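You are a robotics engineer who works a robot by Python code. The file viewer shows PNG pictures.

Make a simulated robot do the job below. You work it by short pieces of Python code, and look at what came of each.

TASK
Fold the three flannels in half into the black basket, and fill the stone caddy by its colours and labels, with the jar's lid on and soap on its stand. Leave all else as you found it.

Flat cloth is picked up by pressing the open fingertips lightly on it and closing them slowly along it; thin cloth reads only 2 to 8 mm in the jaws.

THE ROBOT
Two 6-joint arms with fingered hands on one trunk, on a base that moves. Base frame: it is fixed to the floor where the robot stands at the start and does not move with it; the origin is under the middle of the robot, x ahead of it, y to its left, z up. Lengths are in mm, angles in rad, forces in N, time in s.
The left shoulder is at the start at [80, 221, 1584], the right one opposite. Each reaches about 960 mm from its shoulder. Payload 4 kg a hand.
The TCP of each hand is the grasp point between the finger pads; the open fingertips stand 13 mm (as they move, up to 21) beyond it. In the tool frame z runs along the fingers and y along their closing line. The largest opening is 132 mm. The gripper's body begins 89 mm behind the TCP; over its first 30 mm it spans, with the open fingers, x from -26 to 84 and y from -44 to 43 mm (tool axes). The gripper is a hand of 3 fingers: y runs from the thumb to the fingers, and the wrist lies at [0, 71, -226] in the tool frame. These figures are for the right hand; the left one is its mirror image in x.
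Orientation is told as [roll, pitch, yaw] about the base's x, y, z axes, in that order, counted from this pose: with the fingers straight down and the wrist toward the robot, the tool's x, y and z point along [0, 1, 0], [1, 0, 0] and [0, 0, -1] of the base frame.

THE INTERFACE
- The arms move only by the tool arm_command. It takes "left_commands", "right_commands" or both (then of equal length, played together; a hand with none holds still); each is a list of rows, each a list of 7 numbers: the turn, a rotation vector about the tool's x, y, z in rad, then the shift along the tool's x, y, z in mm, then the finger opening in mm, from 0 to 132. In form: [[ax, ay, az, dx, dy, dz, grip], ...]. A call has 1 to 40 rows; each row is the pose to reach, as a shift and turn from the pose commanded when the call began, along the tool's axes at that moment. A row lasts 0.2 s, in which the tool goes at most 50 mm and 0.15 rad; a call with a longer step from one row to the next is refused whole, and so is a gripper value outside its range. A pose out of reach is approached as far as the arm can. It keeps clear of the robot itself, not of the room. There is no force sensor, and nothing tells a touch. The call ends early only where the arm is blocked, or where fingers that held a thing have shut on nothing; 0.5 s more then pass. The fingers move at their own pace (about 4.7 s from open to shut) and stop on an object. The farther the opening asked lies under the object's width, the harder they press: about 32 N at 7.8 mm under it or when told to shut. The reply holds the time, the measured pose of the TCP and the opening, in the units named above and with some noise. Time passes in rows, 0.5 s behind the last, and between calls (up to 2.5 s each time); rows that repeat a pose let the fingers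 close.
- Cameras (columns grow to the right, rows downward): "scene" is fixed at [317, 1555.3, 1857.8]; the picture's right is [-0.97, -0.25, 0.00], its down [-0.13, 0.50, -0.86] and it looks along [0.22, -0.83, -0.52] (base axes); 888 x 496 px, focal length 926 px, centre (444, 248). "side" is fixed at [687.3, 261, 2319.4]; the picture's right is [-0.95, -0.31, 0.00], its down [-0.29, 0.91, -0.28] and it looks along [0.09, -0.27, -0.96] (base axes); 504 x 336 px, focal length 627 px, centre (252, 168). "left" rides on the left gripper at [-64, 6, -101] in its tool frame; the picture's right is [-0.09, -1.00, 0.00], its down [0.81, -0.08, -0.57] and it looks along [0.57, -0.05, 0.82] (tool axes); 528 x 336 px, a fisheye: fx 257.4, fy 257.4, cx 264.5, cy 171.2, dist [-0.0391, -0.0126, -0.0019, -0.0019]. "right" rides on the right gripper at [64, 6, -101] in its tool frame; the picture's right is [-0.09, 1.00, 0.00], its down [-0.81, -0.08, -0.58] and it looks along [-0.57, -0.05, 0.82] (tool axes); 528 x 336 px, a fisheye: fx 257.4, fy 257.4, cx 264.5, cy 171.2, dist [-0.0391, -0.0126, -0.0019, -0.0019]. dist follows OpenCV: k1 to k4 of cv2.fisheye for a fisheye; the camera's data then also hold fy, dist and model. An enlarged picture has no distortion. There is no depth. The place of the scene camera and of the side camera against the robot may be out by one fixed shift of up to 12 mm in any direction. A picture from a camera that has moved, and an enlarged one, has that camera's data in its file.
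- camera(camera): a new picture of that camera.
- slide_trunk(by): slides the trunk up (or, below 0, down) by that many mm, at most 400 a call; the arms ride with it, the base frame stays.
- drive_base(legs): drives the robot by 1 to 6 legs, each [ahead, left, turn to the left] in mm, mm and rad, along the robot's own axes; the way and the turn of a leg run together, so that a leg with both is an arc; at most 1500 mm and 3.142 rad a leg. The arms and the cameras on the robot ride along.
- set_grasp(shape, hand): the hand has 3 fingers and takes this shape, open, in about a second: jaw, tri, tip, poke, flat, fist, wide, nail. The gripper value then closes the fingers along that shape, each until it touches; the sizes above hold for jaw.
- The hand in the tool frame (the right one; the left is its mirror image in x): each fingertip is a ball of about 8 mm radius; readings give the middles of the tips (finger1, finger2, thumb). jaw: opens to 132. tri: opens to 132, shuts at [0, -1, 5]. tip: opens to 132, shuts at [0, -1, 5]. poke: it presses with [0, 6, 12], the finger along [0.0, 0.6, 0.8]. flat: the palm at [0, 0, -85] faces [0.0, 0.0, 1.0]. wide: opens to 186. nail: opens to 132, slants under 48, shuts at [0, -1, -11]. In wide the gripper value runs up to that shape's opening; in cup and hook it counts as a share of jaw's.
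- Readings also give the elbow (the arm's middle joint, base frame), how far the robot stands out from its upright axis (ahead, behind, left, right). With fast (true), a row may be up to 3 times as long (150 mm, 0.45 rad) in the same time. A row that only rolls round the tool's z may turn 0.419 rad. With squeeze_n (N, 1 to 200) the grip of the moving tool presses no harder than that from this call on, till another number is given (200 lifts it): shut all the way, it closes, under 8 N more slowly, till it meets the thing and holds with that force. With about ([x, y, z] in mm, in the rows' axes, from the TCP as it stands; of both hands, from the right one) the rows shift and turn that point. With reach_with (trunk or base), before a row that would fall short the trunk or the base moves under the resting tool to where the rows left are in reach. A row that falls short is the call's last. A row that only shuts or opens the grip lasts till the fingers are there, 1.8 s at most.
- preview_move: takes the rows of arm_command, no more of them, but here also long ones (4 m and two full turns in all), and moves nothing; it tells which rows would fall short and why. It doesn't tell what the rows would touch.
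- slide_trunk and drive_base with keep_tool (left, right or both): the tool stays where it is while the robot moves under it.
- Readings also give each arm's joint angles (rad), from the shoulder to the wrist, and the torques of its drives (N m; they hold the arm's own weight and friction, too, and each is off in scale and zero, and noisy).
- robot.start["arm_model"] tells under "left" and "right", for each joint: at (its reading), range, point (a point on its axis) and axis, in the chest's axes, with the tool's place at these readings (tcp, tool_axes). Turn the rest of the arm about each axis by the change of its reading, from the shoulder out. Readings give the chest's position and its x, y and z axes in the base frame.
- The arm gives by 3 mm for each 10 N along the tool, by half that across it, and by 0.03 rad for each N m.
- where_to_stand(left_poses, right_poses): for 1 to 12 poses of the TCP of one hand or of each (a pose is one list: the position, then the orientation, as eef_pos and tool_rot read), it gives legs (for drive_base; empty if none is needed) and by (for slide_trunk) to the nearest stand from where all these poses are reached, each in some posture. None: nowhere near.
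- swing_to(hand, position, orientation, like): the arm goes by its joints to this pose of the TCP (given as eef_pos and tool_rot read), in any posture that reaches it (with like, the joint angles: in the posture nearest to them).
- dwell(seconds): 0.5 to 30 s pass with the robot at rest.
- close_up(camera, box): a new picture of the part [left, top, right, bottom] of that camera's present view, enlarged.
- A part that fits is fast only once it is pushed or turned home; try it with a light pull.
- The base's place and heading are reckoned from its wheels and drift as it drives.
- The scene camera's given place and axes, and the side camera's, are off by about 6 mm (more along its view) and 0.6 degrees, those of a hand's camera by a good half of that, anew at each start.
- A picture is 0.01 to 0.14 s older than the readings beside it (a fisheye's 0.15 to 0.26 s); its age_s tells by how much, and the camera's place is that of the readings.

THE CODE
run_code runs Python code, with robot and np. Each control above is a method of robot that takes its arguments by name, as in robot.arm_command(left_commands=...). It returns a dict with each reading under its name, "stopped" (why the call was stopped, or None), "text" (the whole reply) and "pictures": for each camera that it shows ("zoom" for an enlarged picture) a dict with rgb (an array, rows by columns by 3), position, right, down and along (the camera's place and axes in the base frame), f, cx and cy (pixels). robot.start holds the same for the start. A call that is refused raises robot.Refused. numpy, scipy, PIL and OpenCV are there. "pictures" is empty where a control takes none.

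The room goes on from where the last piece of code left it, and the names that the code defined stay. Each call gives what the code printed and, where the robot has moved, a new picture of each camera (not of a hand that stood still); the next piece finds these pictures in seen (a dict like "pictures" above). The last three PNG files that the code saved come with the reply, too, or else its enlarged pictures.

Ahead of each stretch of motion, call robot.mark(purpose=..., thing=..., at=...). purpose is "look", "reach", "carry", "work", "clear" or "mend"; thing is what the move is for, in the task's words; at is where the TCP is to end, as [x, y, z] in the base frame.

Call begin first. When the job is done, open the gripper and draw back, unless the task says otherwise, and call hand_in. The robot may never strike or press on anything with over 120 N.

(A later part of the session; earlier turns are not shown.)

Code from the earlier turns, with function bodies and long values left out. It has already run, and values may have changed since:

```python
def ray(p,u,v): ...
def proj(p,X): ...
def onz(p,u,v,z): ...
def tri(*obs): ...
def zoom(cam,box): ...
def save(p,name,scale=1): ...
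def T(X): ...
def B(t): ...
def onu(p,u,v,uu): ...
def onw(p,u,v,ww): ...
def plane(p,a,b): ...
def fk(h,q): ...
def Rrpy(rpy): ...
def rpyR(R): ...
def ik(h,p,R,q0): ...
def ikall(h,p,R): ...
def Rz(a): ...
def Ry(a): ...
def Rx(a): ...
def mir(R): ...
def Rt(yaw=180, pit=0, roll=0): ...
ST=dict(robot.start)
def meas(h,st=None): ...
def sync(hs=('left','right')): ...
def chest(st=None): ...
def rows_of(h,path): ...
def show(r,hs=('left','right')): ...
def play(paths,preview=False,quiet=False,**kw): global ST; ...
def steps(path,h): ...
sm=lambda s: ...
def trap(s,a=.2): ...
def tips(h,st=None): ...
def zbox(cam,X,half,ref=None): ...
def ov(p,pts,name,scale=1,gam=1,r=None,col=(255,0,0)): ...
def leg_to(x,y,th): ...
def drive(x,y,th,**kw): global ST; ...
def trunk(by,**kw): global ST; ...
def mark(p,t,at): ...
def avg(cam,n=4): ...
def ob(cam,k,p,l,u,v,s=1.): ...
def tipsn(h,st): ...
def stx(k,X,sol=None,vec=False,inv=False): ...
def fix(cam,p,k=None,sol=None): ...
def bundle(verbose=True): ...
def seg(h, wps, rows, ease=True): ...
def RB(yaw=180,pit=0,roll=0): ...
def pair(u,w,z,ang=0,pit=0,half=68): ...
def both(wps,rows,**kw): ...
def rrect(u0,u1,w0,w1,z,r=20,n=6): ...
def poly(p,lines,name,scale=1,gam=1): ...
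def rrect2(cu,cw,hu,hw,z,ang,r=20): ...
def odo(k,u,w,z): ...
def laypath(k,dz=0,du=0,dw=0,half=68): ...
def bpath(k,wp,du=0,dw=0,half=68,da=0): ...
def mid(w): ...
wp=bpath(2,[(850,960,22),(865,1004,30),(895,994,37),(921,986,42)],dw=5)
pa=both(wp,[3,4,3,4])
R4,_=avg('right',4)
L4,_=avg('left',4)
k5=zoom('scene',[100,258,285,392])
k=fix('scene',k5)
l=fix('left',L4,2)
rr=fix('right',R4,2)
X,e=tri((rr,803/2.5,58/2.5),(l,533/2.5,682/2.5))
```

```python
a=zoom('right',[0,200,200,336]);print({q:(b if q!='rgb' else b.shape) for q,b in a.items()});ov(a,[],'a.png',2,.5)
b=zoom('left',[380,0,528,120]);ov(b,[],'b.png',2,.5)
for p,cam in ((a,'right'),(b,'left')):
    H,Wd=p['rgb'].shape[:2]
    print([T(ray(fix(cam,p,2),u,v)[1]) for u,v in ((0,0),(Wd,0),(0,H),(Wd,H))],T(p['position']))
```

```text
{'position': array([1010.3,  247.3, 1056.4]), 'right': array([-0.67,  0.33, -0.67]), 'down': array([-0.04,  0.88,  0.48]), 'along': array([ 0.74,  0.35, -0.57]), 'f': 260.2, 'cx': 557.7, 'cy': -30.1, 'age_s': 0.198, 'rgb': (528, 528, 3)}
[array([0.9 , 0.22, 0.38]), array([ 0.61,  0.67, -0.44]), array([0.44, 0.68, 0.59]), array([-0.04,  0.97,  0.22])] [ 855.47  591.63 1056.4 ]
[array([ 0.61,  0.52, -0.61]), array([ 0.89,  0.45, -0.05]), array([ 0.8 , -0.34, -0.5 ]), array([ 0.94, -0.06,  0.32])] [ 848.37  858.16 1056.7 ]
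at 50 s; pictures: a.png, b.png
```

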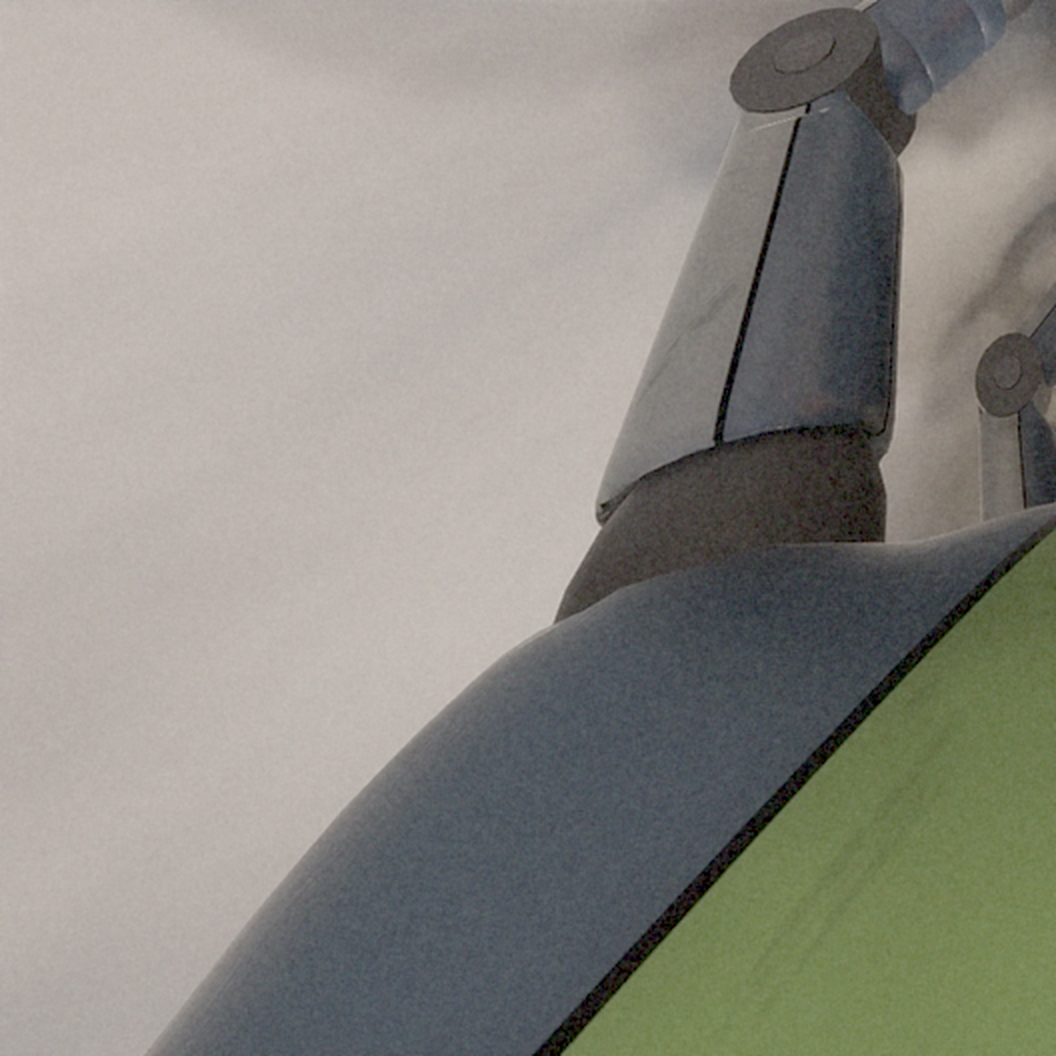

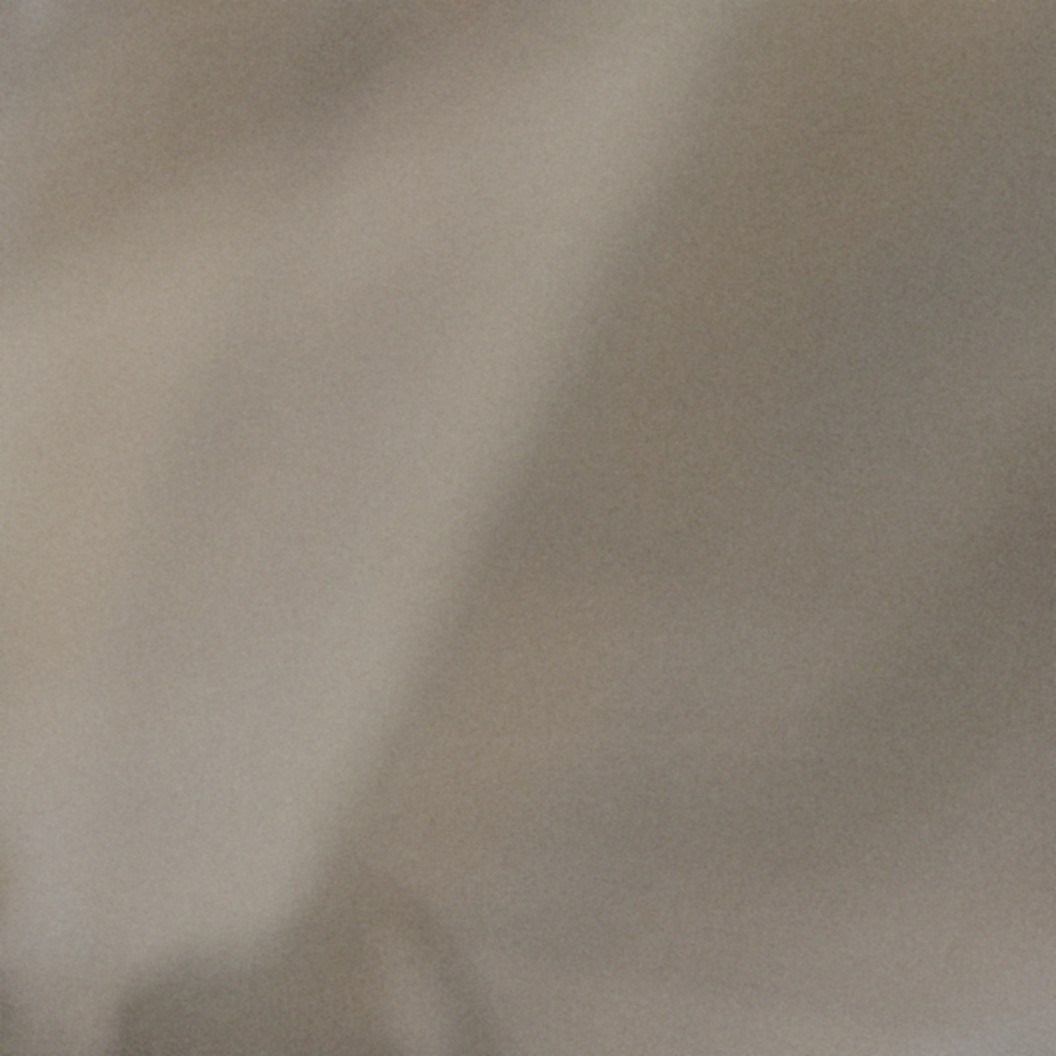

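```python
wp=bpath(2,[(917,966,42),(897,941,36),(871,917,26),(848,903,15)],dw=5)
pa=both(wp,[3,3,4,5])
mark('carry','grey flannel',mid(wp[-1]))
r=play(pa)
R4,_=avg('right',4);L4,_=avg('left',4)
ov(R4,[],'a.png',2.5,.42);ov(L4,[],'b.png',2.5,.42)
k5=zoom('scene',[100,258,285,392]);ov(k5,[],'k5.png',1.5,.55)
```

```text
t 53.3 stopped: None base [455.0, 587.8, -0.365] chest z 1463.6
  left T [848.48 793.43 903.4 ] err [-0.34 -2.45  0.4 ] rot [0.003, -0.007, -0.004] w 7.9 tips [[-11.5, 8.5, 4.2], [12.1, 8.4, 4.1], [0.0, -6.8, 1.1]] 
     q [-0.321, 0.175, 0.0, 1.515, -0.403, -0.794, -2.655] tq [0.79, 12.03, -0.32, 7.42, -0.5, 0.5, -0.18]
  right T [852.16 658.02 903.1 ] err [-0.06 -1.9   0.1 ] rot [0.002, -0.003, 0.004] w 10.0 tips [[12.8, 10.6, 4.0], [-12.1, 7.6, 4.2], [0.0, -10.4, 2.1]] 
     q [-0.367, 0.208, 0.0, 1.473, -0.391, -0.782, -2.656] tq [1.79, 14.21, -1.03, 7.24, -0.43, 0.55, -0.1]
at 53 s; pictures: scene, right, left, side, a.png, b.png, k5.png
```

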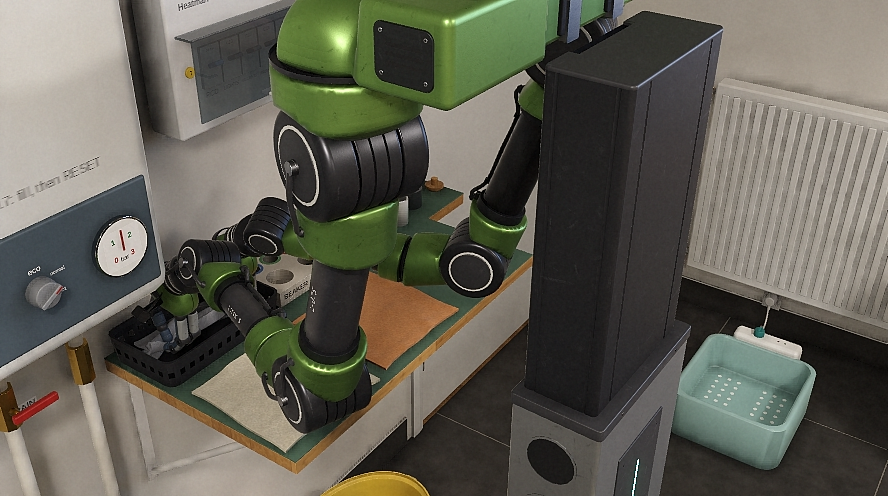

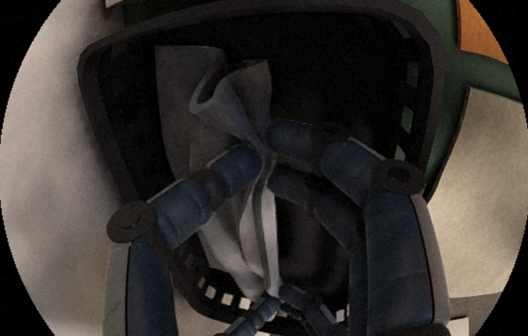

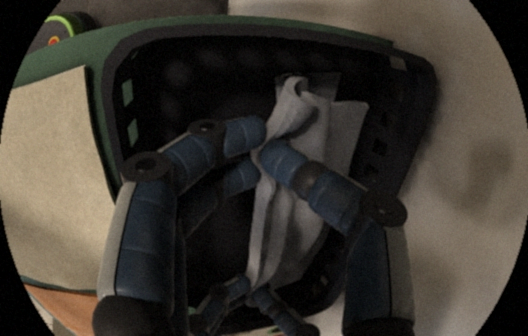

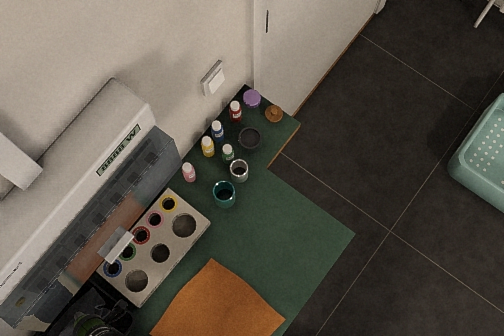

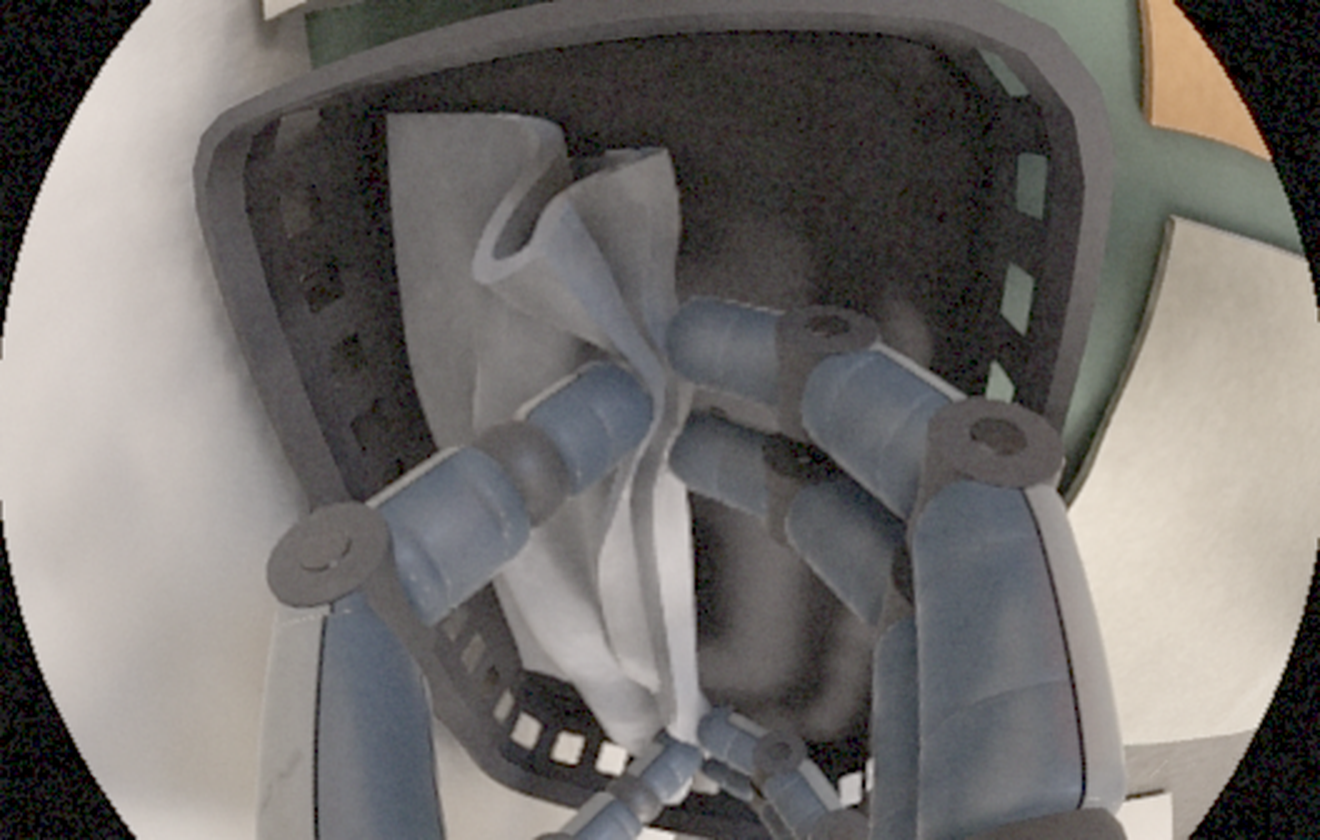

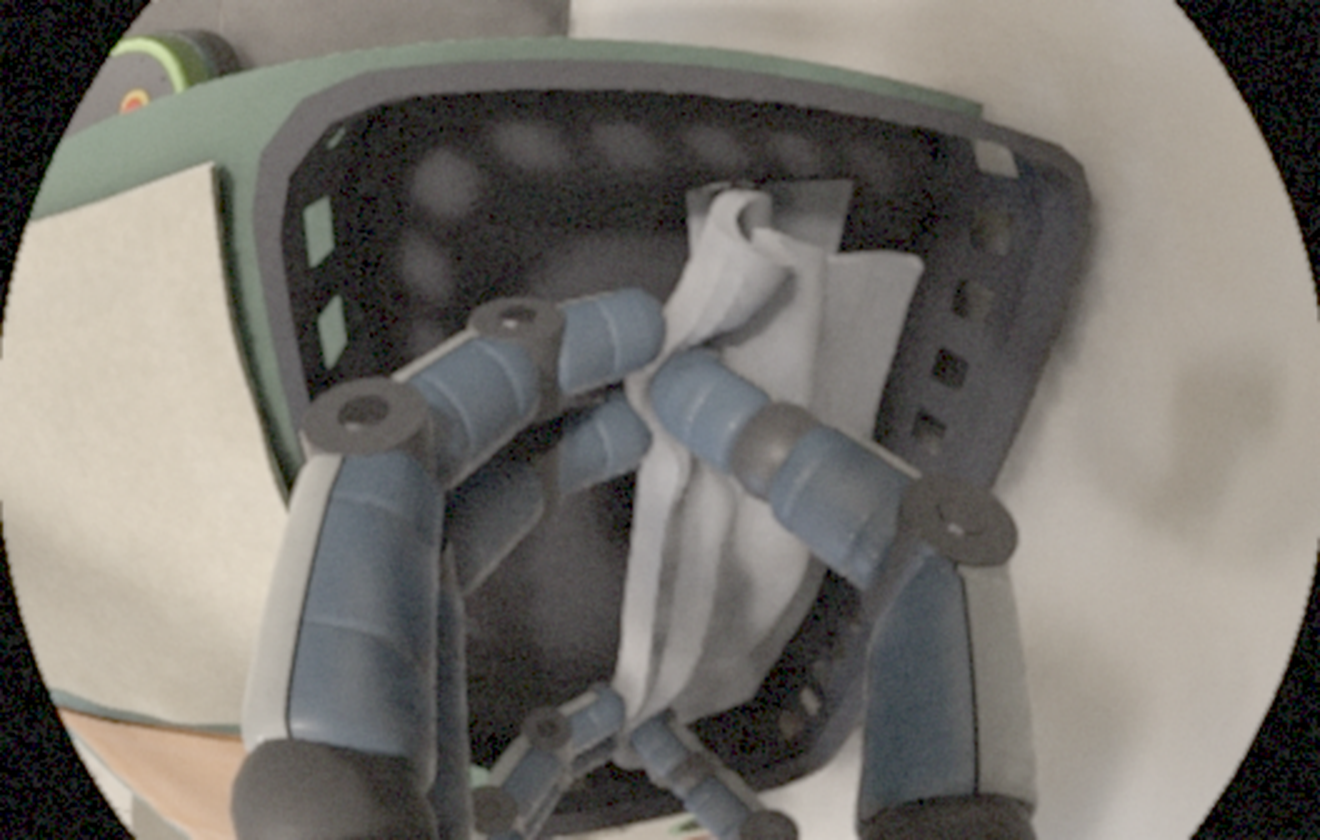

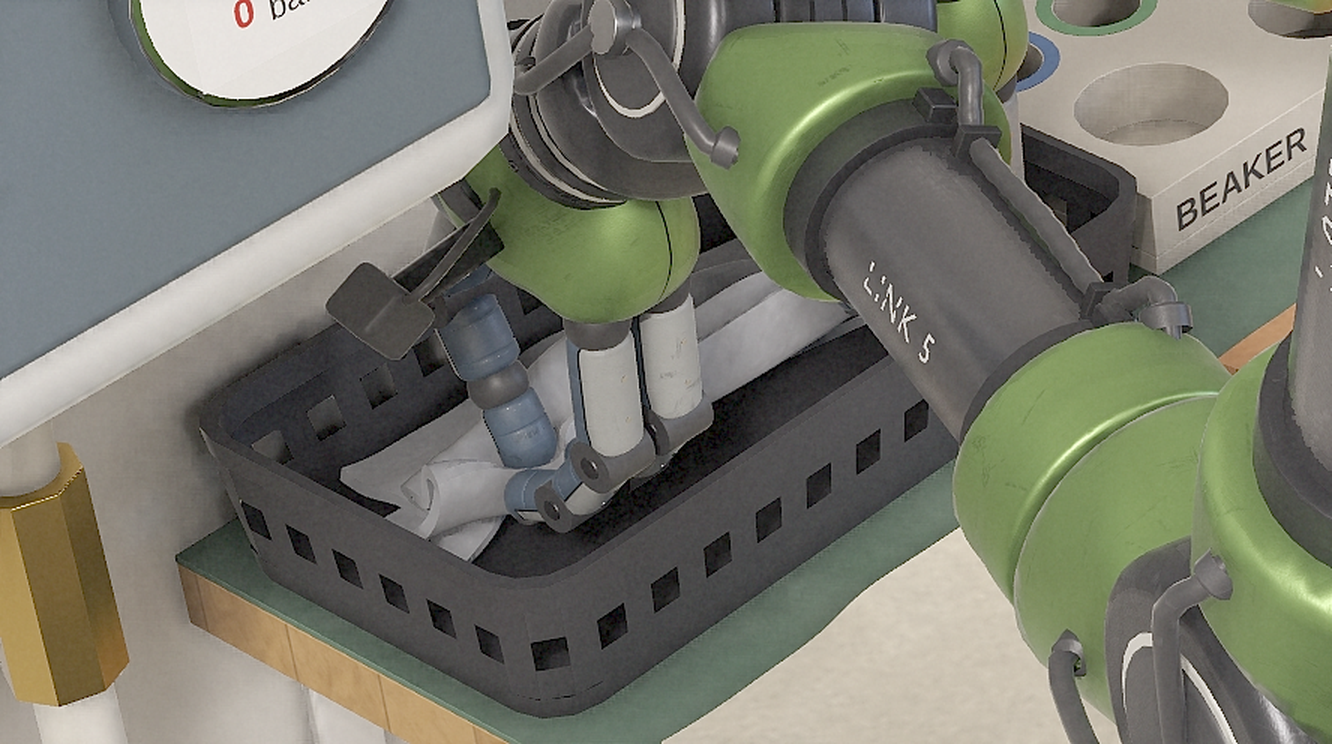

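```python
l=fix('left',L4,2);rr=fix('right',R4,2);k=fix('scene',k5)
for n,(p,u,v,z) in dict(lowL=(l,853,182,868),bellyL=(l,688,190,870),topL=(l,922,258,872),topR=(rr,387,114,872),bellyR=(rr,668,150,872)).items(): print(n,T(onz(p,u/2.5,v/2.5,z)))
print(T(tri((l,922/2.5,258/2.5),(k,342/1.5,470/1.5))[0]))
a=zoom('right',[140,20,300,150]);b=zoom('left',[240,50,400,180]);ov(a,[],'a.png',1.6,.4);ov(b,[],'b.png',1.6,.4)
```

```text
lowL [900.91 829.48 868.  ]
bellyL [857.77 824.14 870.  ]
topL [925.86 812.17 872.  ]
topR [918.79 602.61 872.  ]
bellyR [852.99 617.35 872.  ]
[923.64 813.26 874.87]
at 53 s; pictures: a.png, b.png
```

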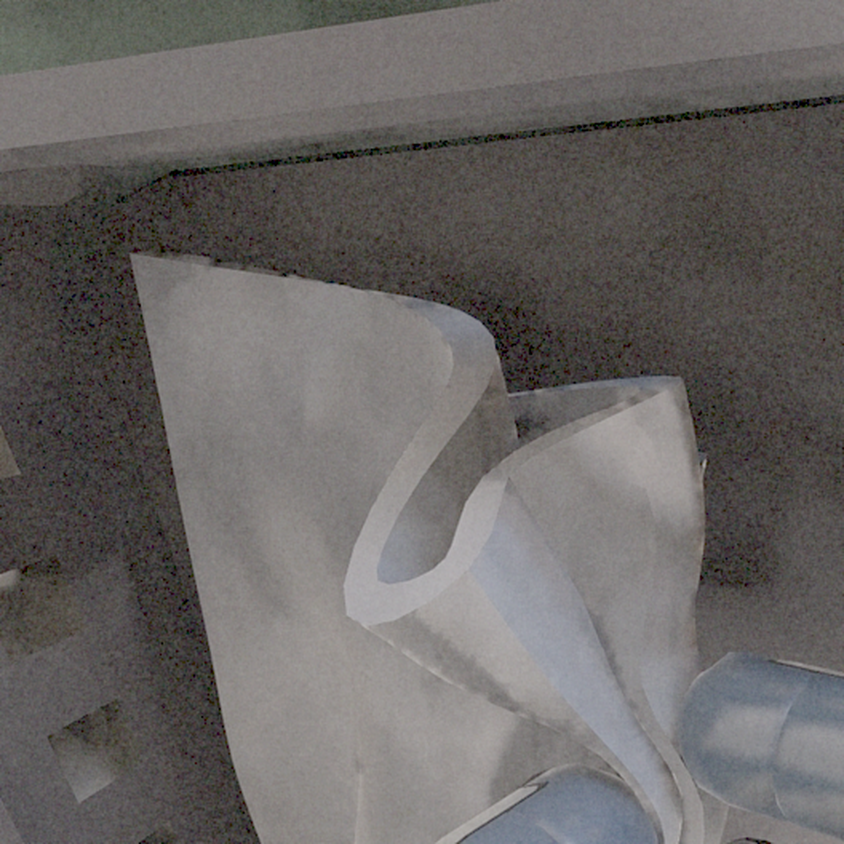

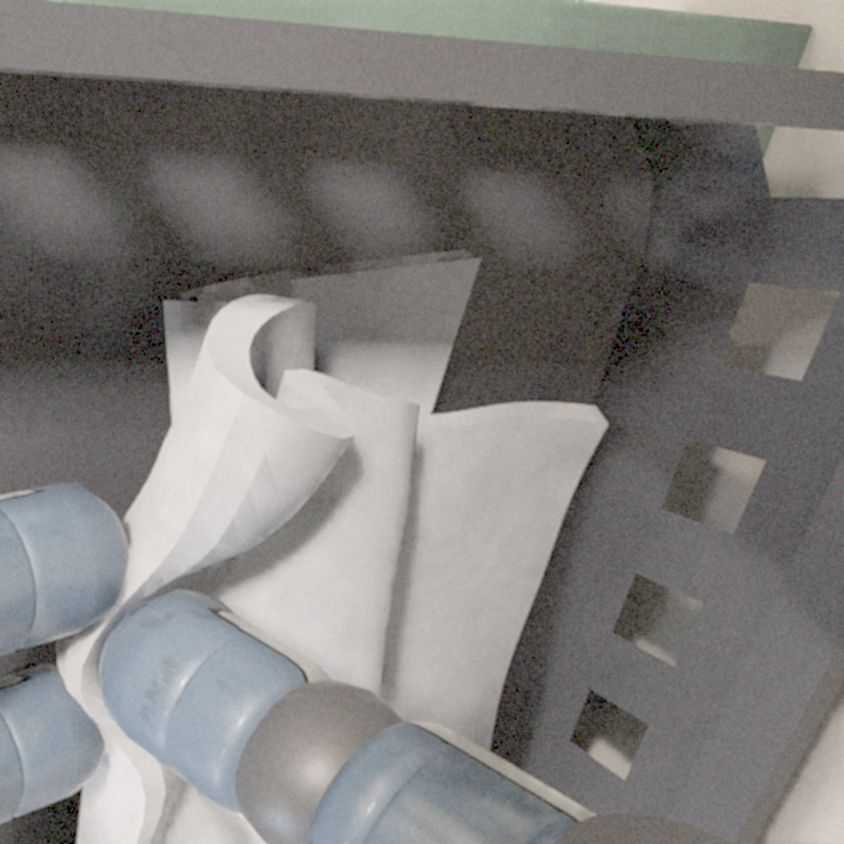

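```python
wp=bpath(2,[(838,898,-6),(822,892,-25)],dw=5)
pa=both(wp,[4,5])
play(pa,preview=True)
mark('work','grey flannel (smooth the fold)',mid(wp[-1]))
r=play(pa)
def looks(gam=.42):
    global R4,L4,k5
    R4,_=avg('right',4);L4,_=avg('left',4)
    ov(R4,[],'a.png',2.5,gam);ov(L4,[],'b.png',2.5,gam)
    k5=zoom('scene',[100,258,285,392]);ov(k5,[],'k5.png',1.5,.55)
looks()
```

```text
every row is in reach
left fingertips at the last pose, as now bent (base frame): [[1047.0, 462.0, 892.0], [1039.0, 439.0, 892.0], [1057.0, 445.0, 889.0]]
right fingertips at the last pose, as now bent (base frame): [[992.0, 312.0, 893.0], [1002.0, 334.0, 892.0], [1014.0, 317.0, 886.0]]
t 55.6 stopped: None base [455.0, 587.8, -0.365] chest z 1463.6
  left T [822.26 793.69 891.9 ] err [-0.55 -2.19 -0.1 ] rot [-0.0, -0.0, -0.001] w 7.9 tips [[-11.5, 8.5, 4.2], [12.0, 9.3, 4.5], [-0.2, -6.0, 0.0]] 
     q [-0.241, 0.552, 0.0, 1.025, -0.072, -1.321, -2.866] tq [0.82, 18.89, 0.05, 6.64, -0.37, -0.03, -0.28]
  right T [826.52 657.33 892.2 ] err [ 0.3 -2.6  0.2] rot [0.002, -0.002, 0.002] w 9.8 tips [[12.5, 10.8, 5.3], [-11.4, 8.7, 5.6], [0.6, -7.9, 1.8]] 
     q [-0.293, 0.599, 0.0, 0.946, -0.07, -1.288, -2.868] tq [0.89, 18.85, -0.32, 6.91, -0.47, 0.04, -0.12]
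at 56 s; pictures: scene, right, left, side, a.png, b.png, k5.png
```

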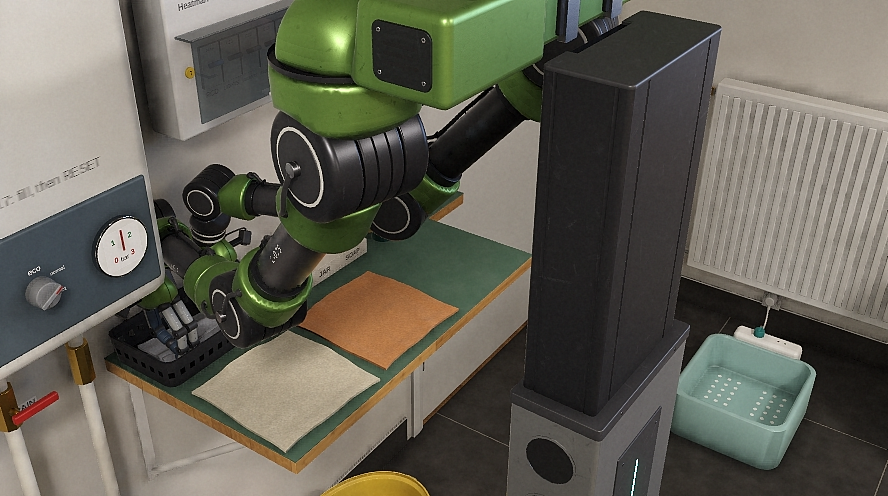

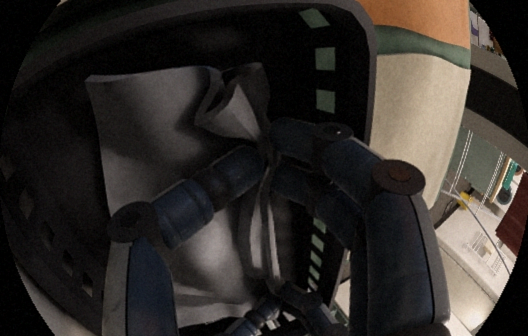

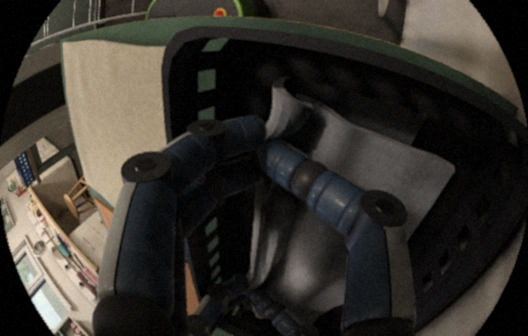

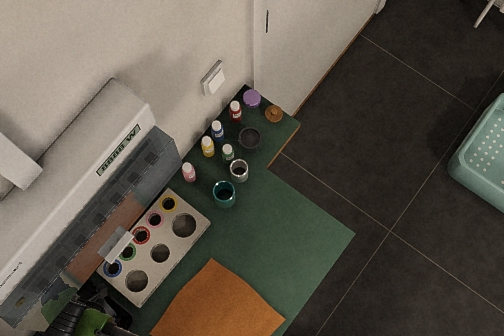

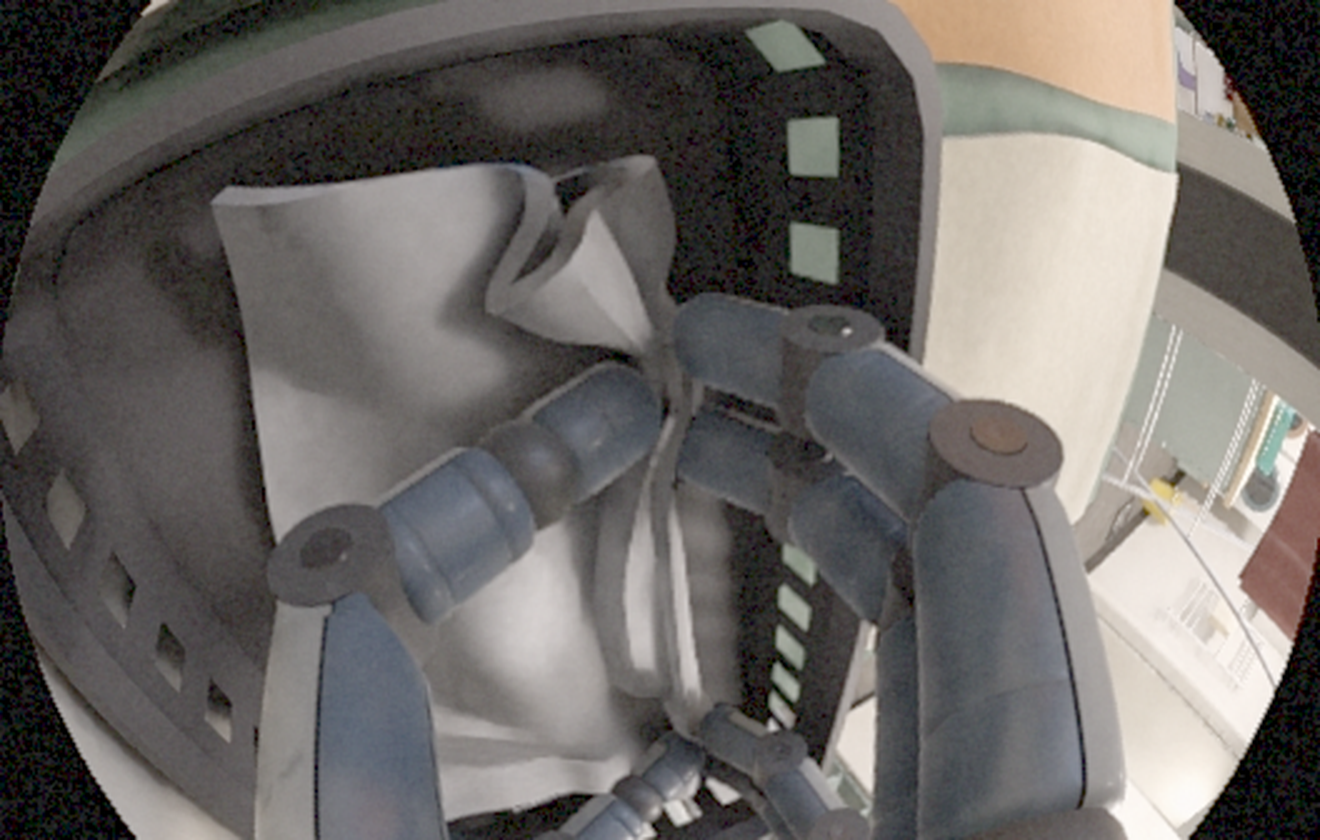

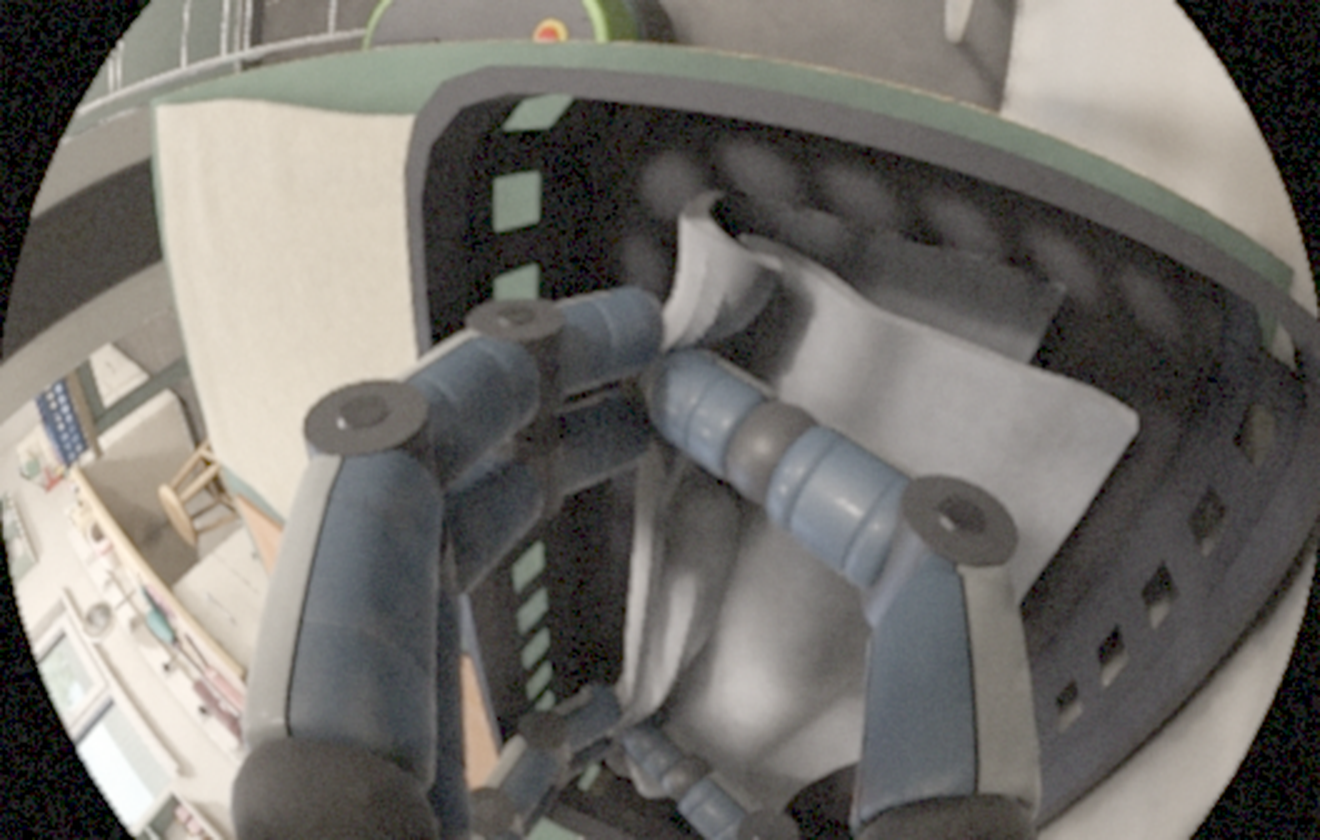

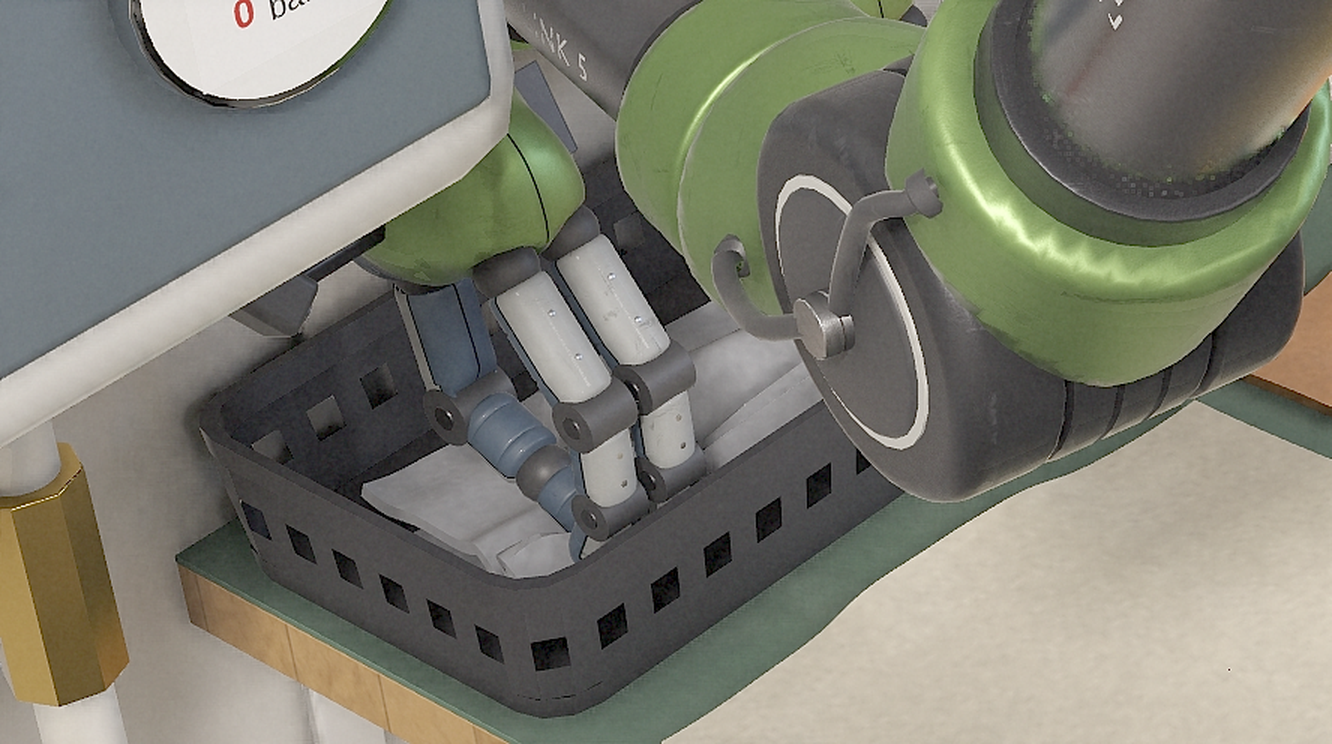

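```python
l=fix('left',L4,2);rr=fix('right',R4,2);k=fix('scene',k5)
for n,(p,u,v,z) in dict(lowL=(l,1065,285,868),topL=(l,1138,420,874),topR=(rr,215,203,876),bellyR=(rr,652,158,872),apexR=(rr,490,310,895)).items(): print(n,T(onz(p,u/2.5,v/2.5,z)))
print(T(tri((l,1138/2.5,420/2.5),(k,362/1.5,487/1.5))[0]),T(tri((rr,215/2.5,203/2.5),(l,790/2.5,805/2.5))[0]))
print(T(ST['left_elbow']))
a=zoom('right',[70,30,290,170]);b=zoom('left',[240,50,470,200]);ov(a,[],'a.png',2,.45);ov(b,[],'b.png',2,.45)
```

```text
lowL [888.14 831.08 868.  ]
topL [912.88 813.48 874.  ]
topR [889.48 604.02 876.  ]
bellyR [812.42 616.31 872.  ]
apexR [849.53 629.37 895.  ]
[913.31 813.8  873.57] [892.26 604.7  868.93]
[ 517.26  876.37 1164.  ]
at 56 s; pictures: a.png, b.png
```

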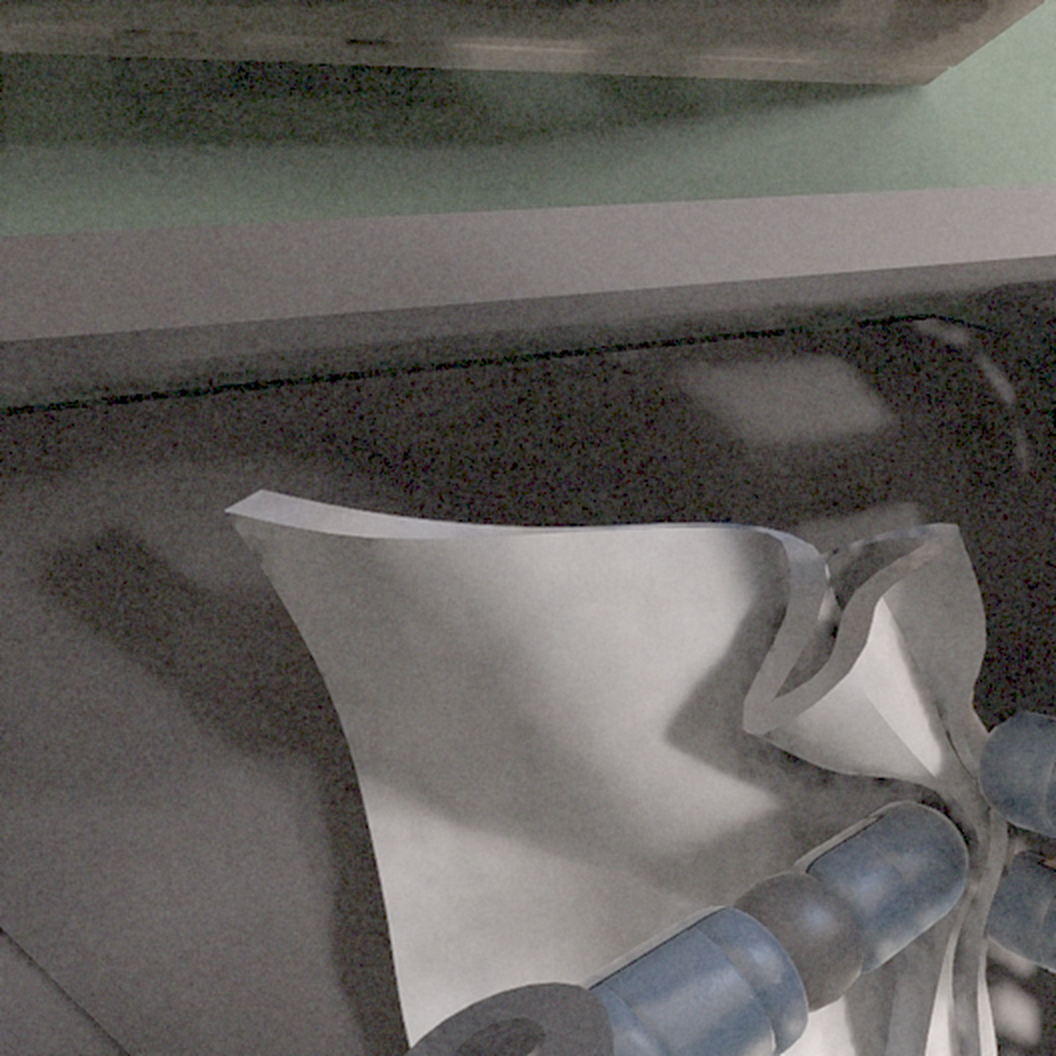

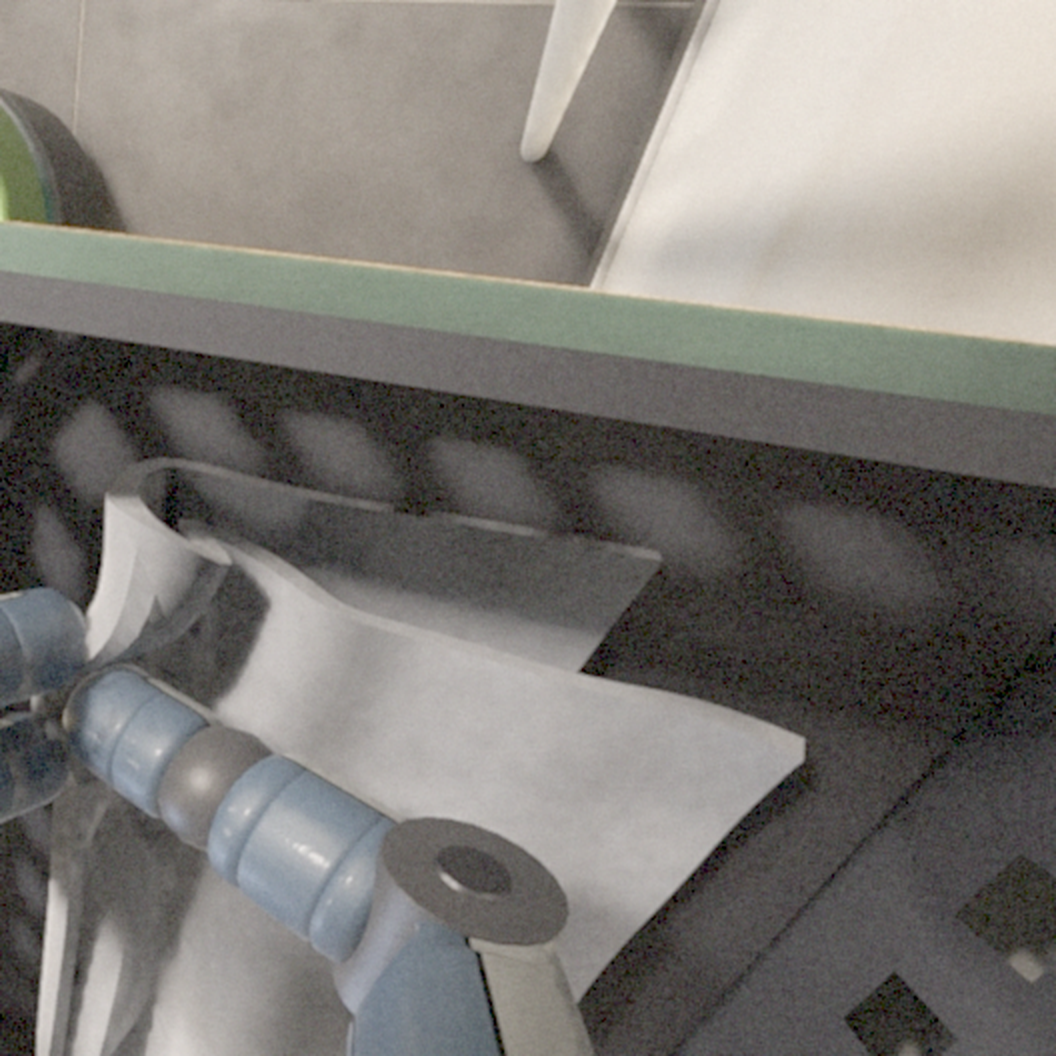

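```python
wp=bpath(2,[(825,893,-25,12),(831,896,-24,26),(836,935,-15,34),(825,975,0,50)],dw=5)
pa=both(wp,[2,3,4,4])
mark('clear','grey flannel',mid(wp[-1]))
r=play(pa)
looks()
```

```text
t 58.9 stopped: None base [455.0, 587.9, -0.365] chest z 1463.6
  left T [825.86 793.78 975.  ] err [ 0.05 -2.1   0.  ] rot [0.002, -0.003, 0.001] w 48.9 tips [[-11.6, 33.4, 4.8], [11.8, 33.6, 6.2], [-0.1, -33.7, 3.9]] 
     q [-0.297, 0.293, 0.0, 1.641, -0.222, -1.267, -2.824] tq [-0.92, 14.31, -0.31, 7.09, -0.25, 0.63, 0.02]
  right T [829.27 657.41 975.  ] err [ 0.05 -2.51  0.  ] rot [0.001, -0.005, 0.001] w 49.9 tips [[12.2, 33.1, 5.0], [-13.2, 32.9, 5.3], [0.5, -34.2, 3.8]] 
     q [-0.346, 0.323, 0.0, 1.599, -0.211, -1.25, -2.827] tq [-0.08, 15.92, 0.07, 6.86, -0.15, 0.58, -0.02]
at 59 s; pictures: scene, right, left, side, a.png, b.png, k5.png
```

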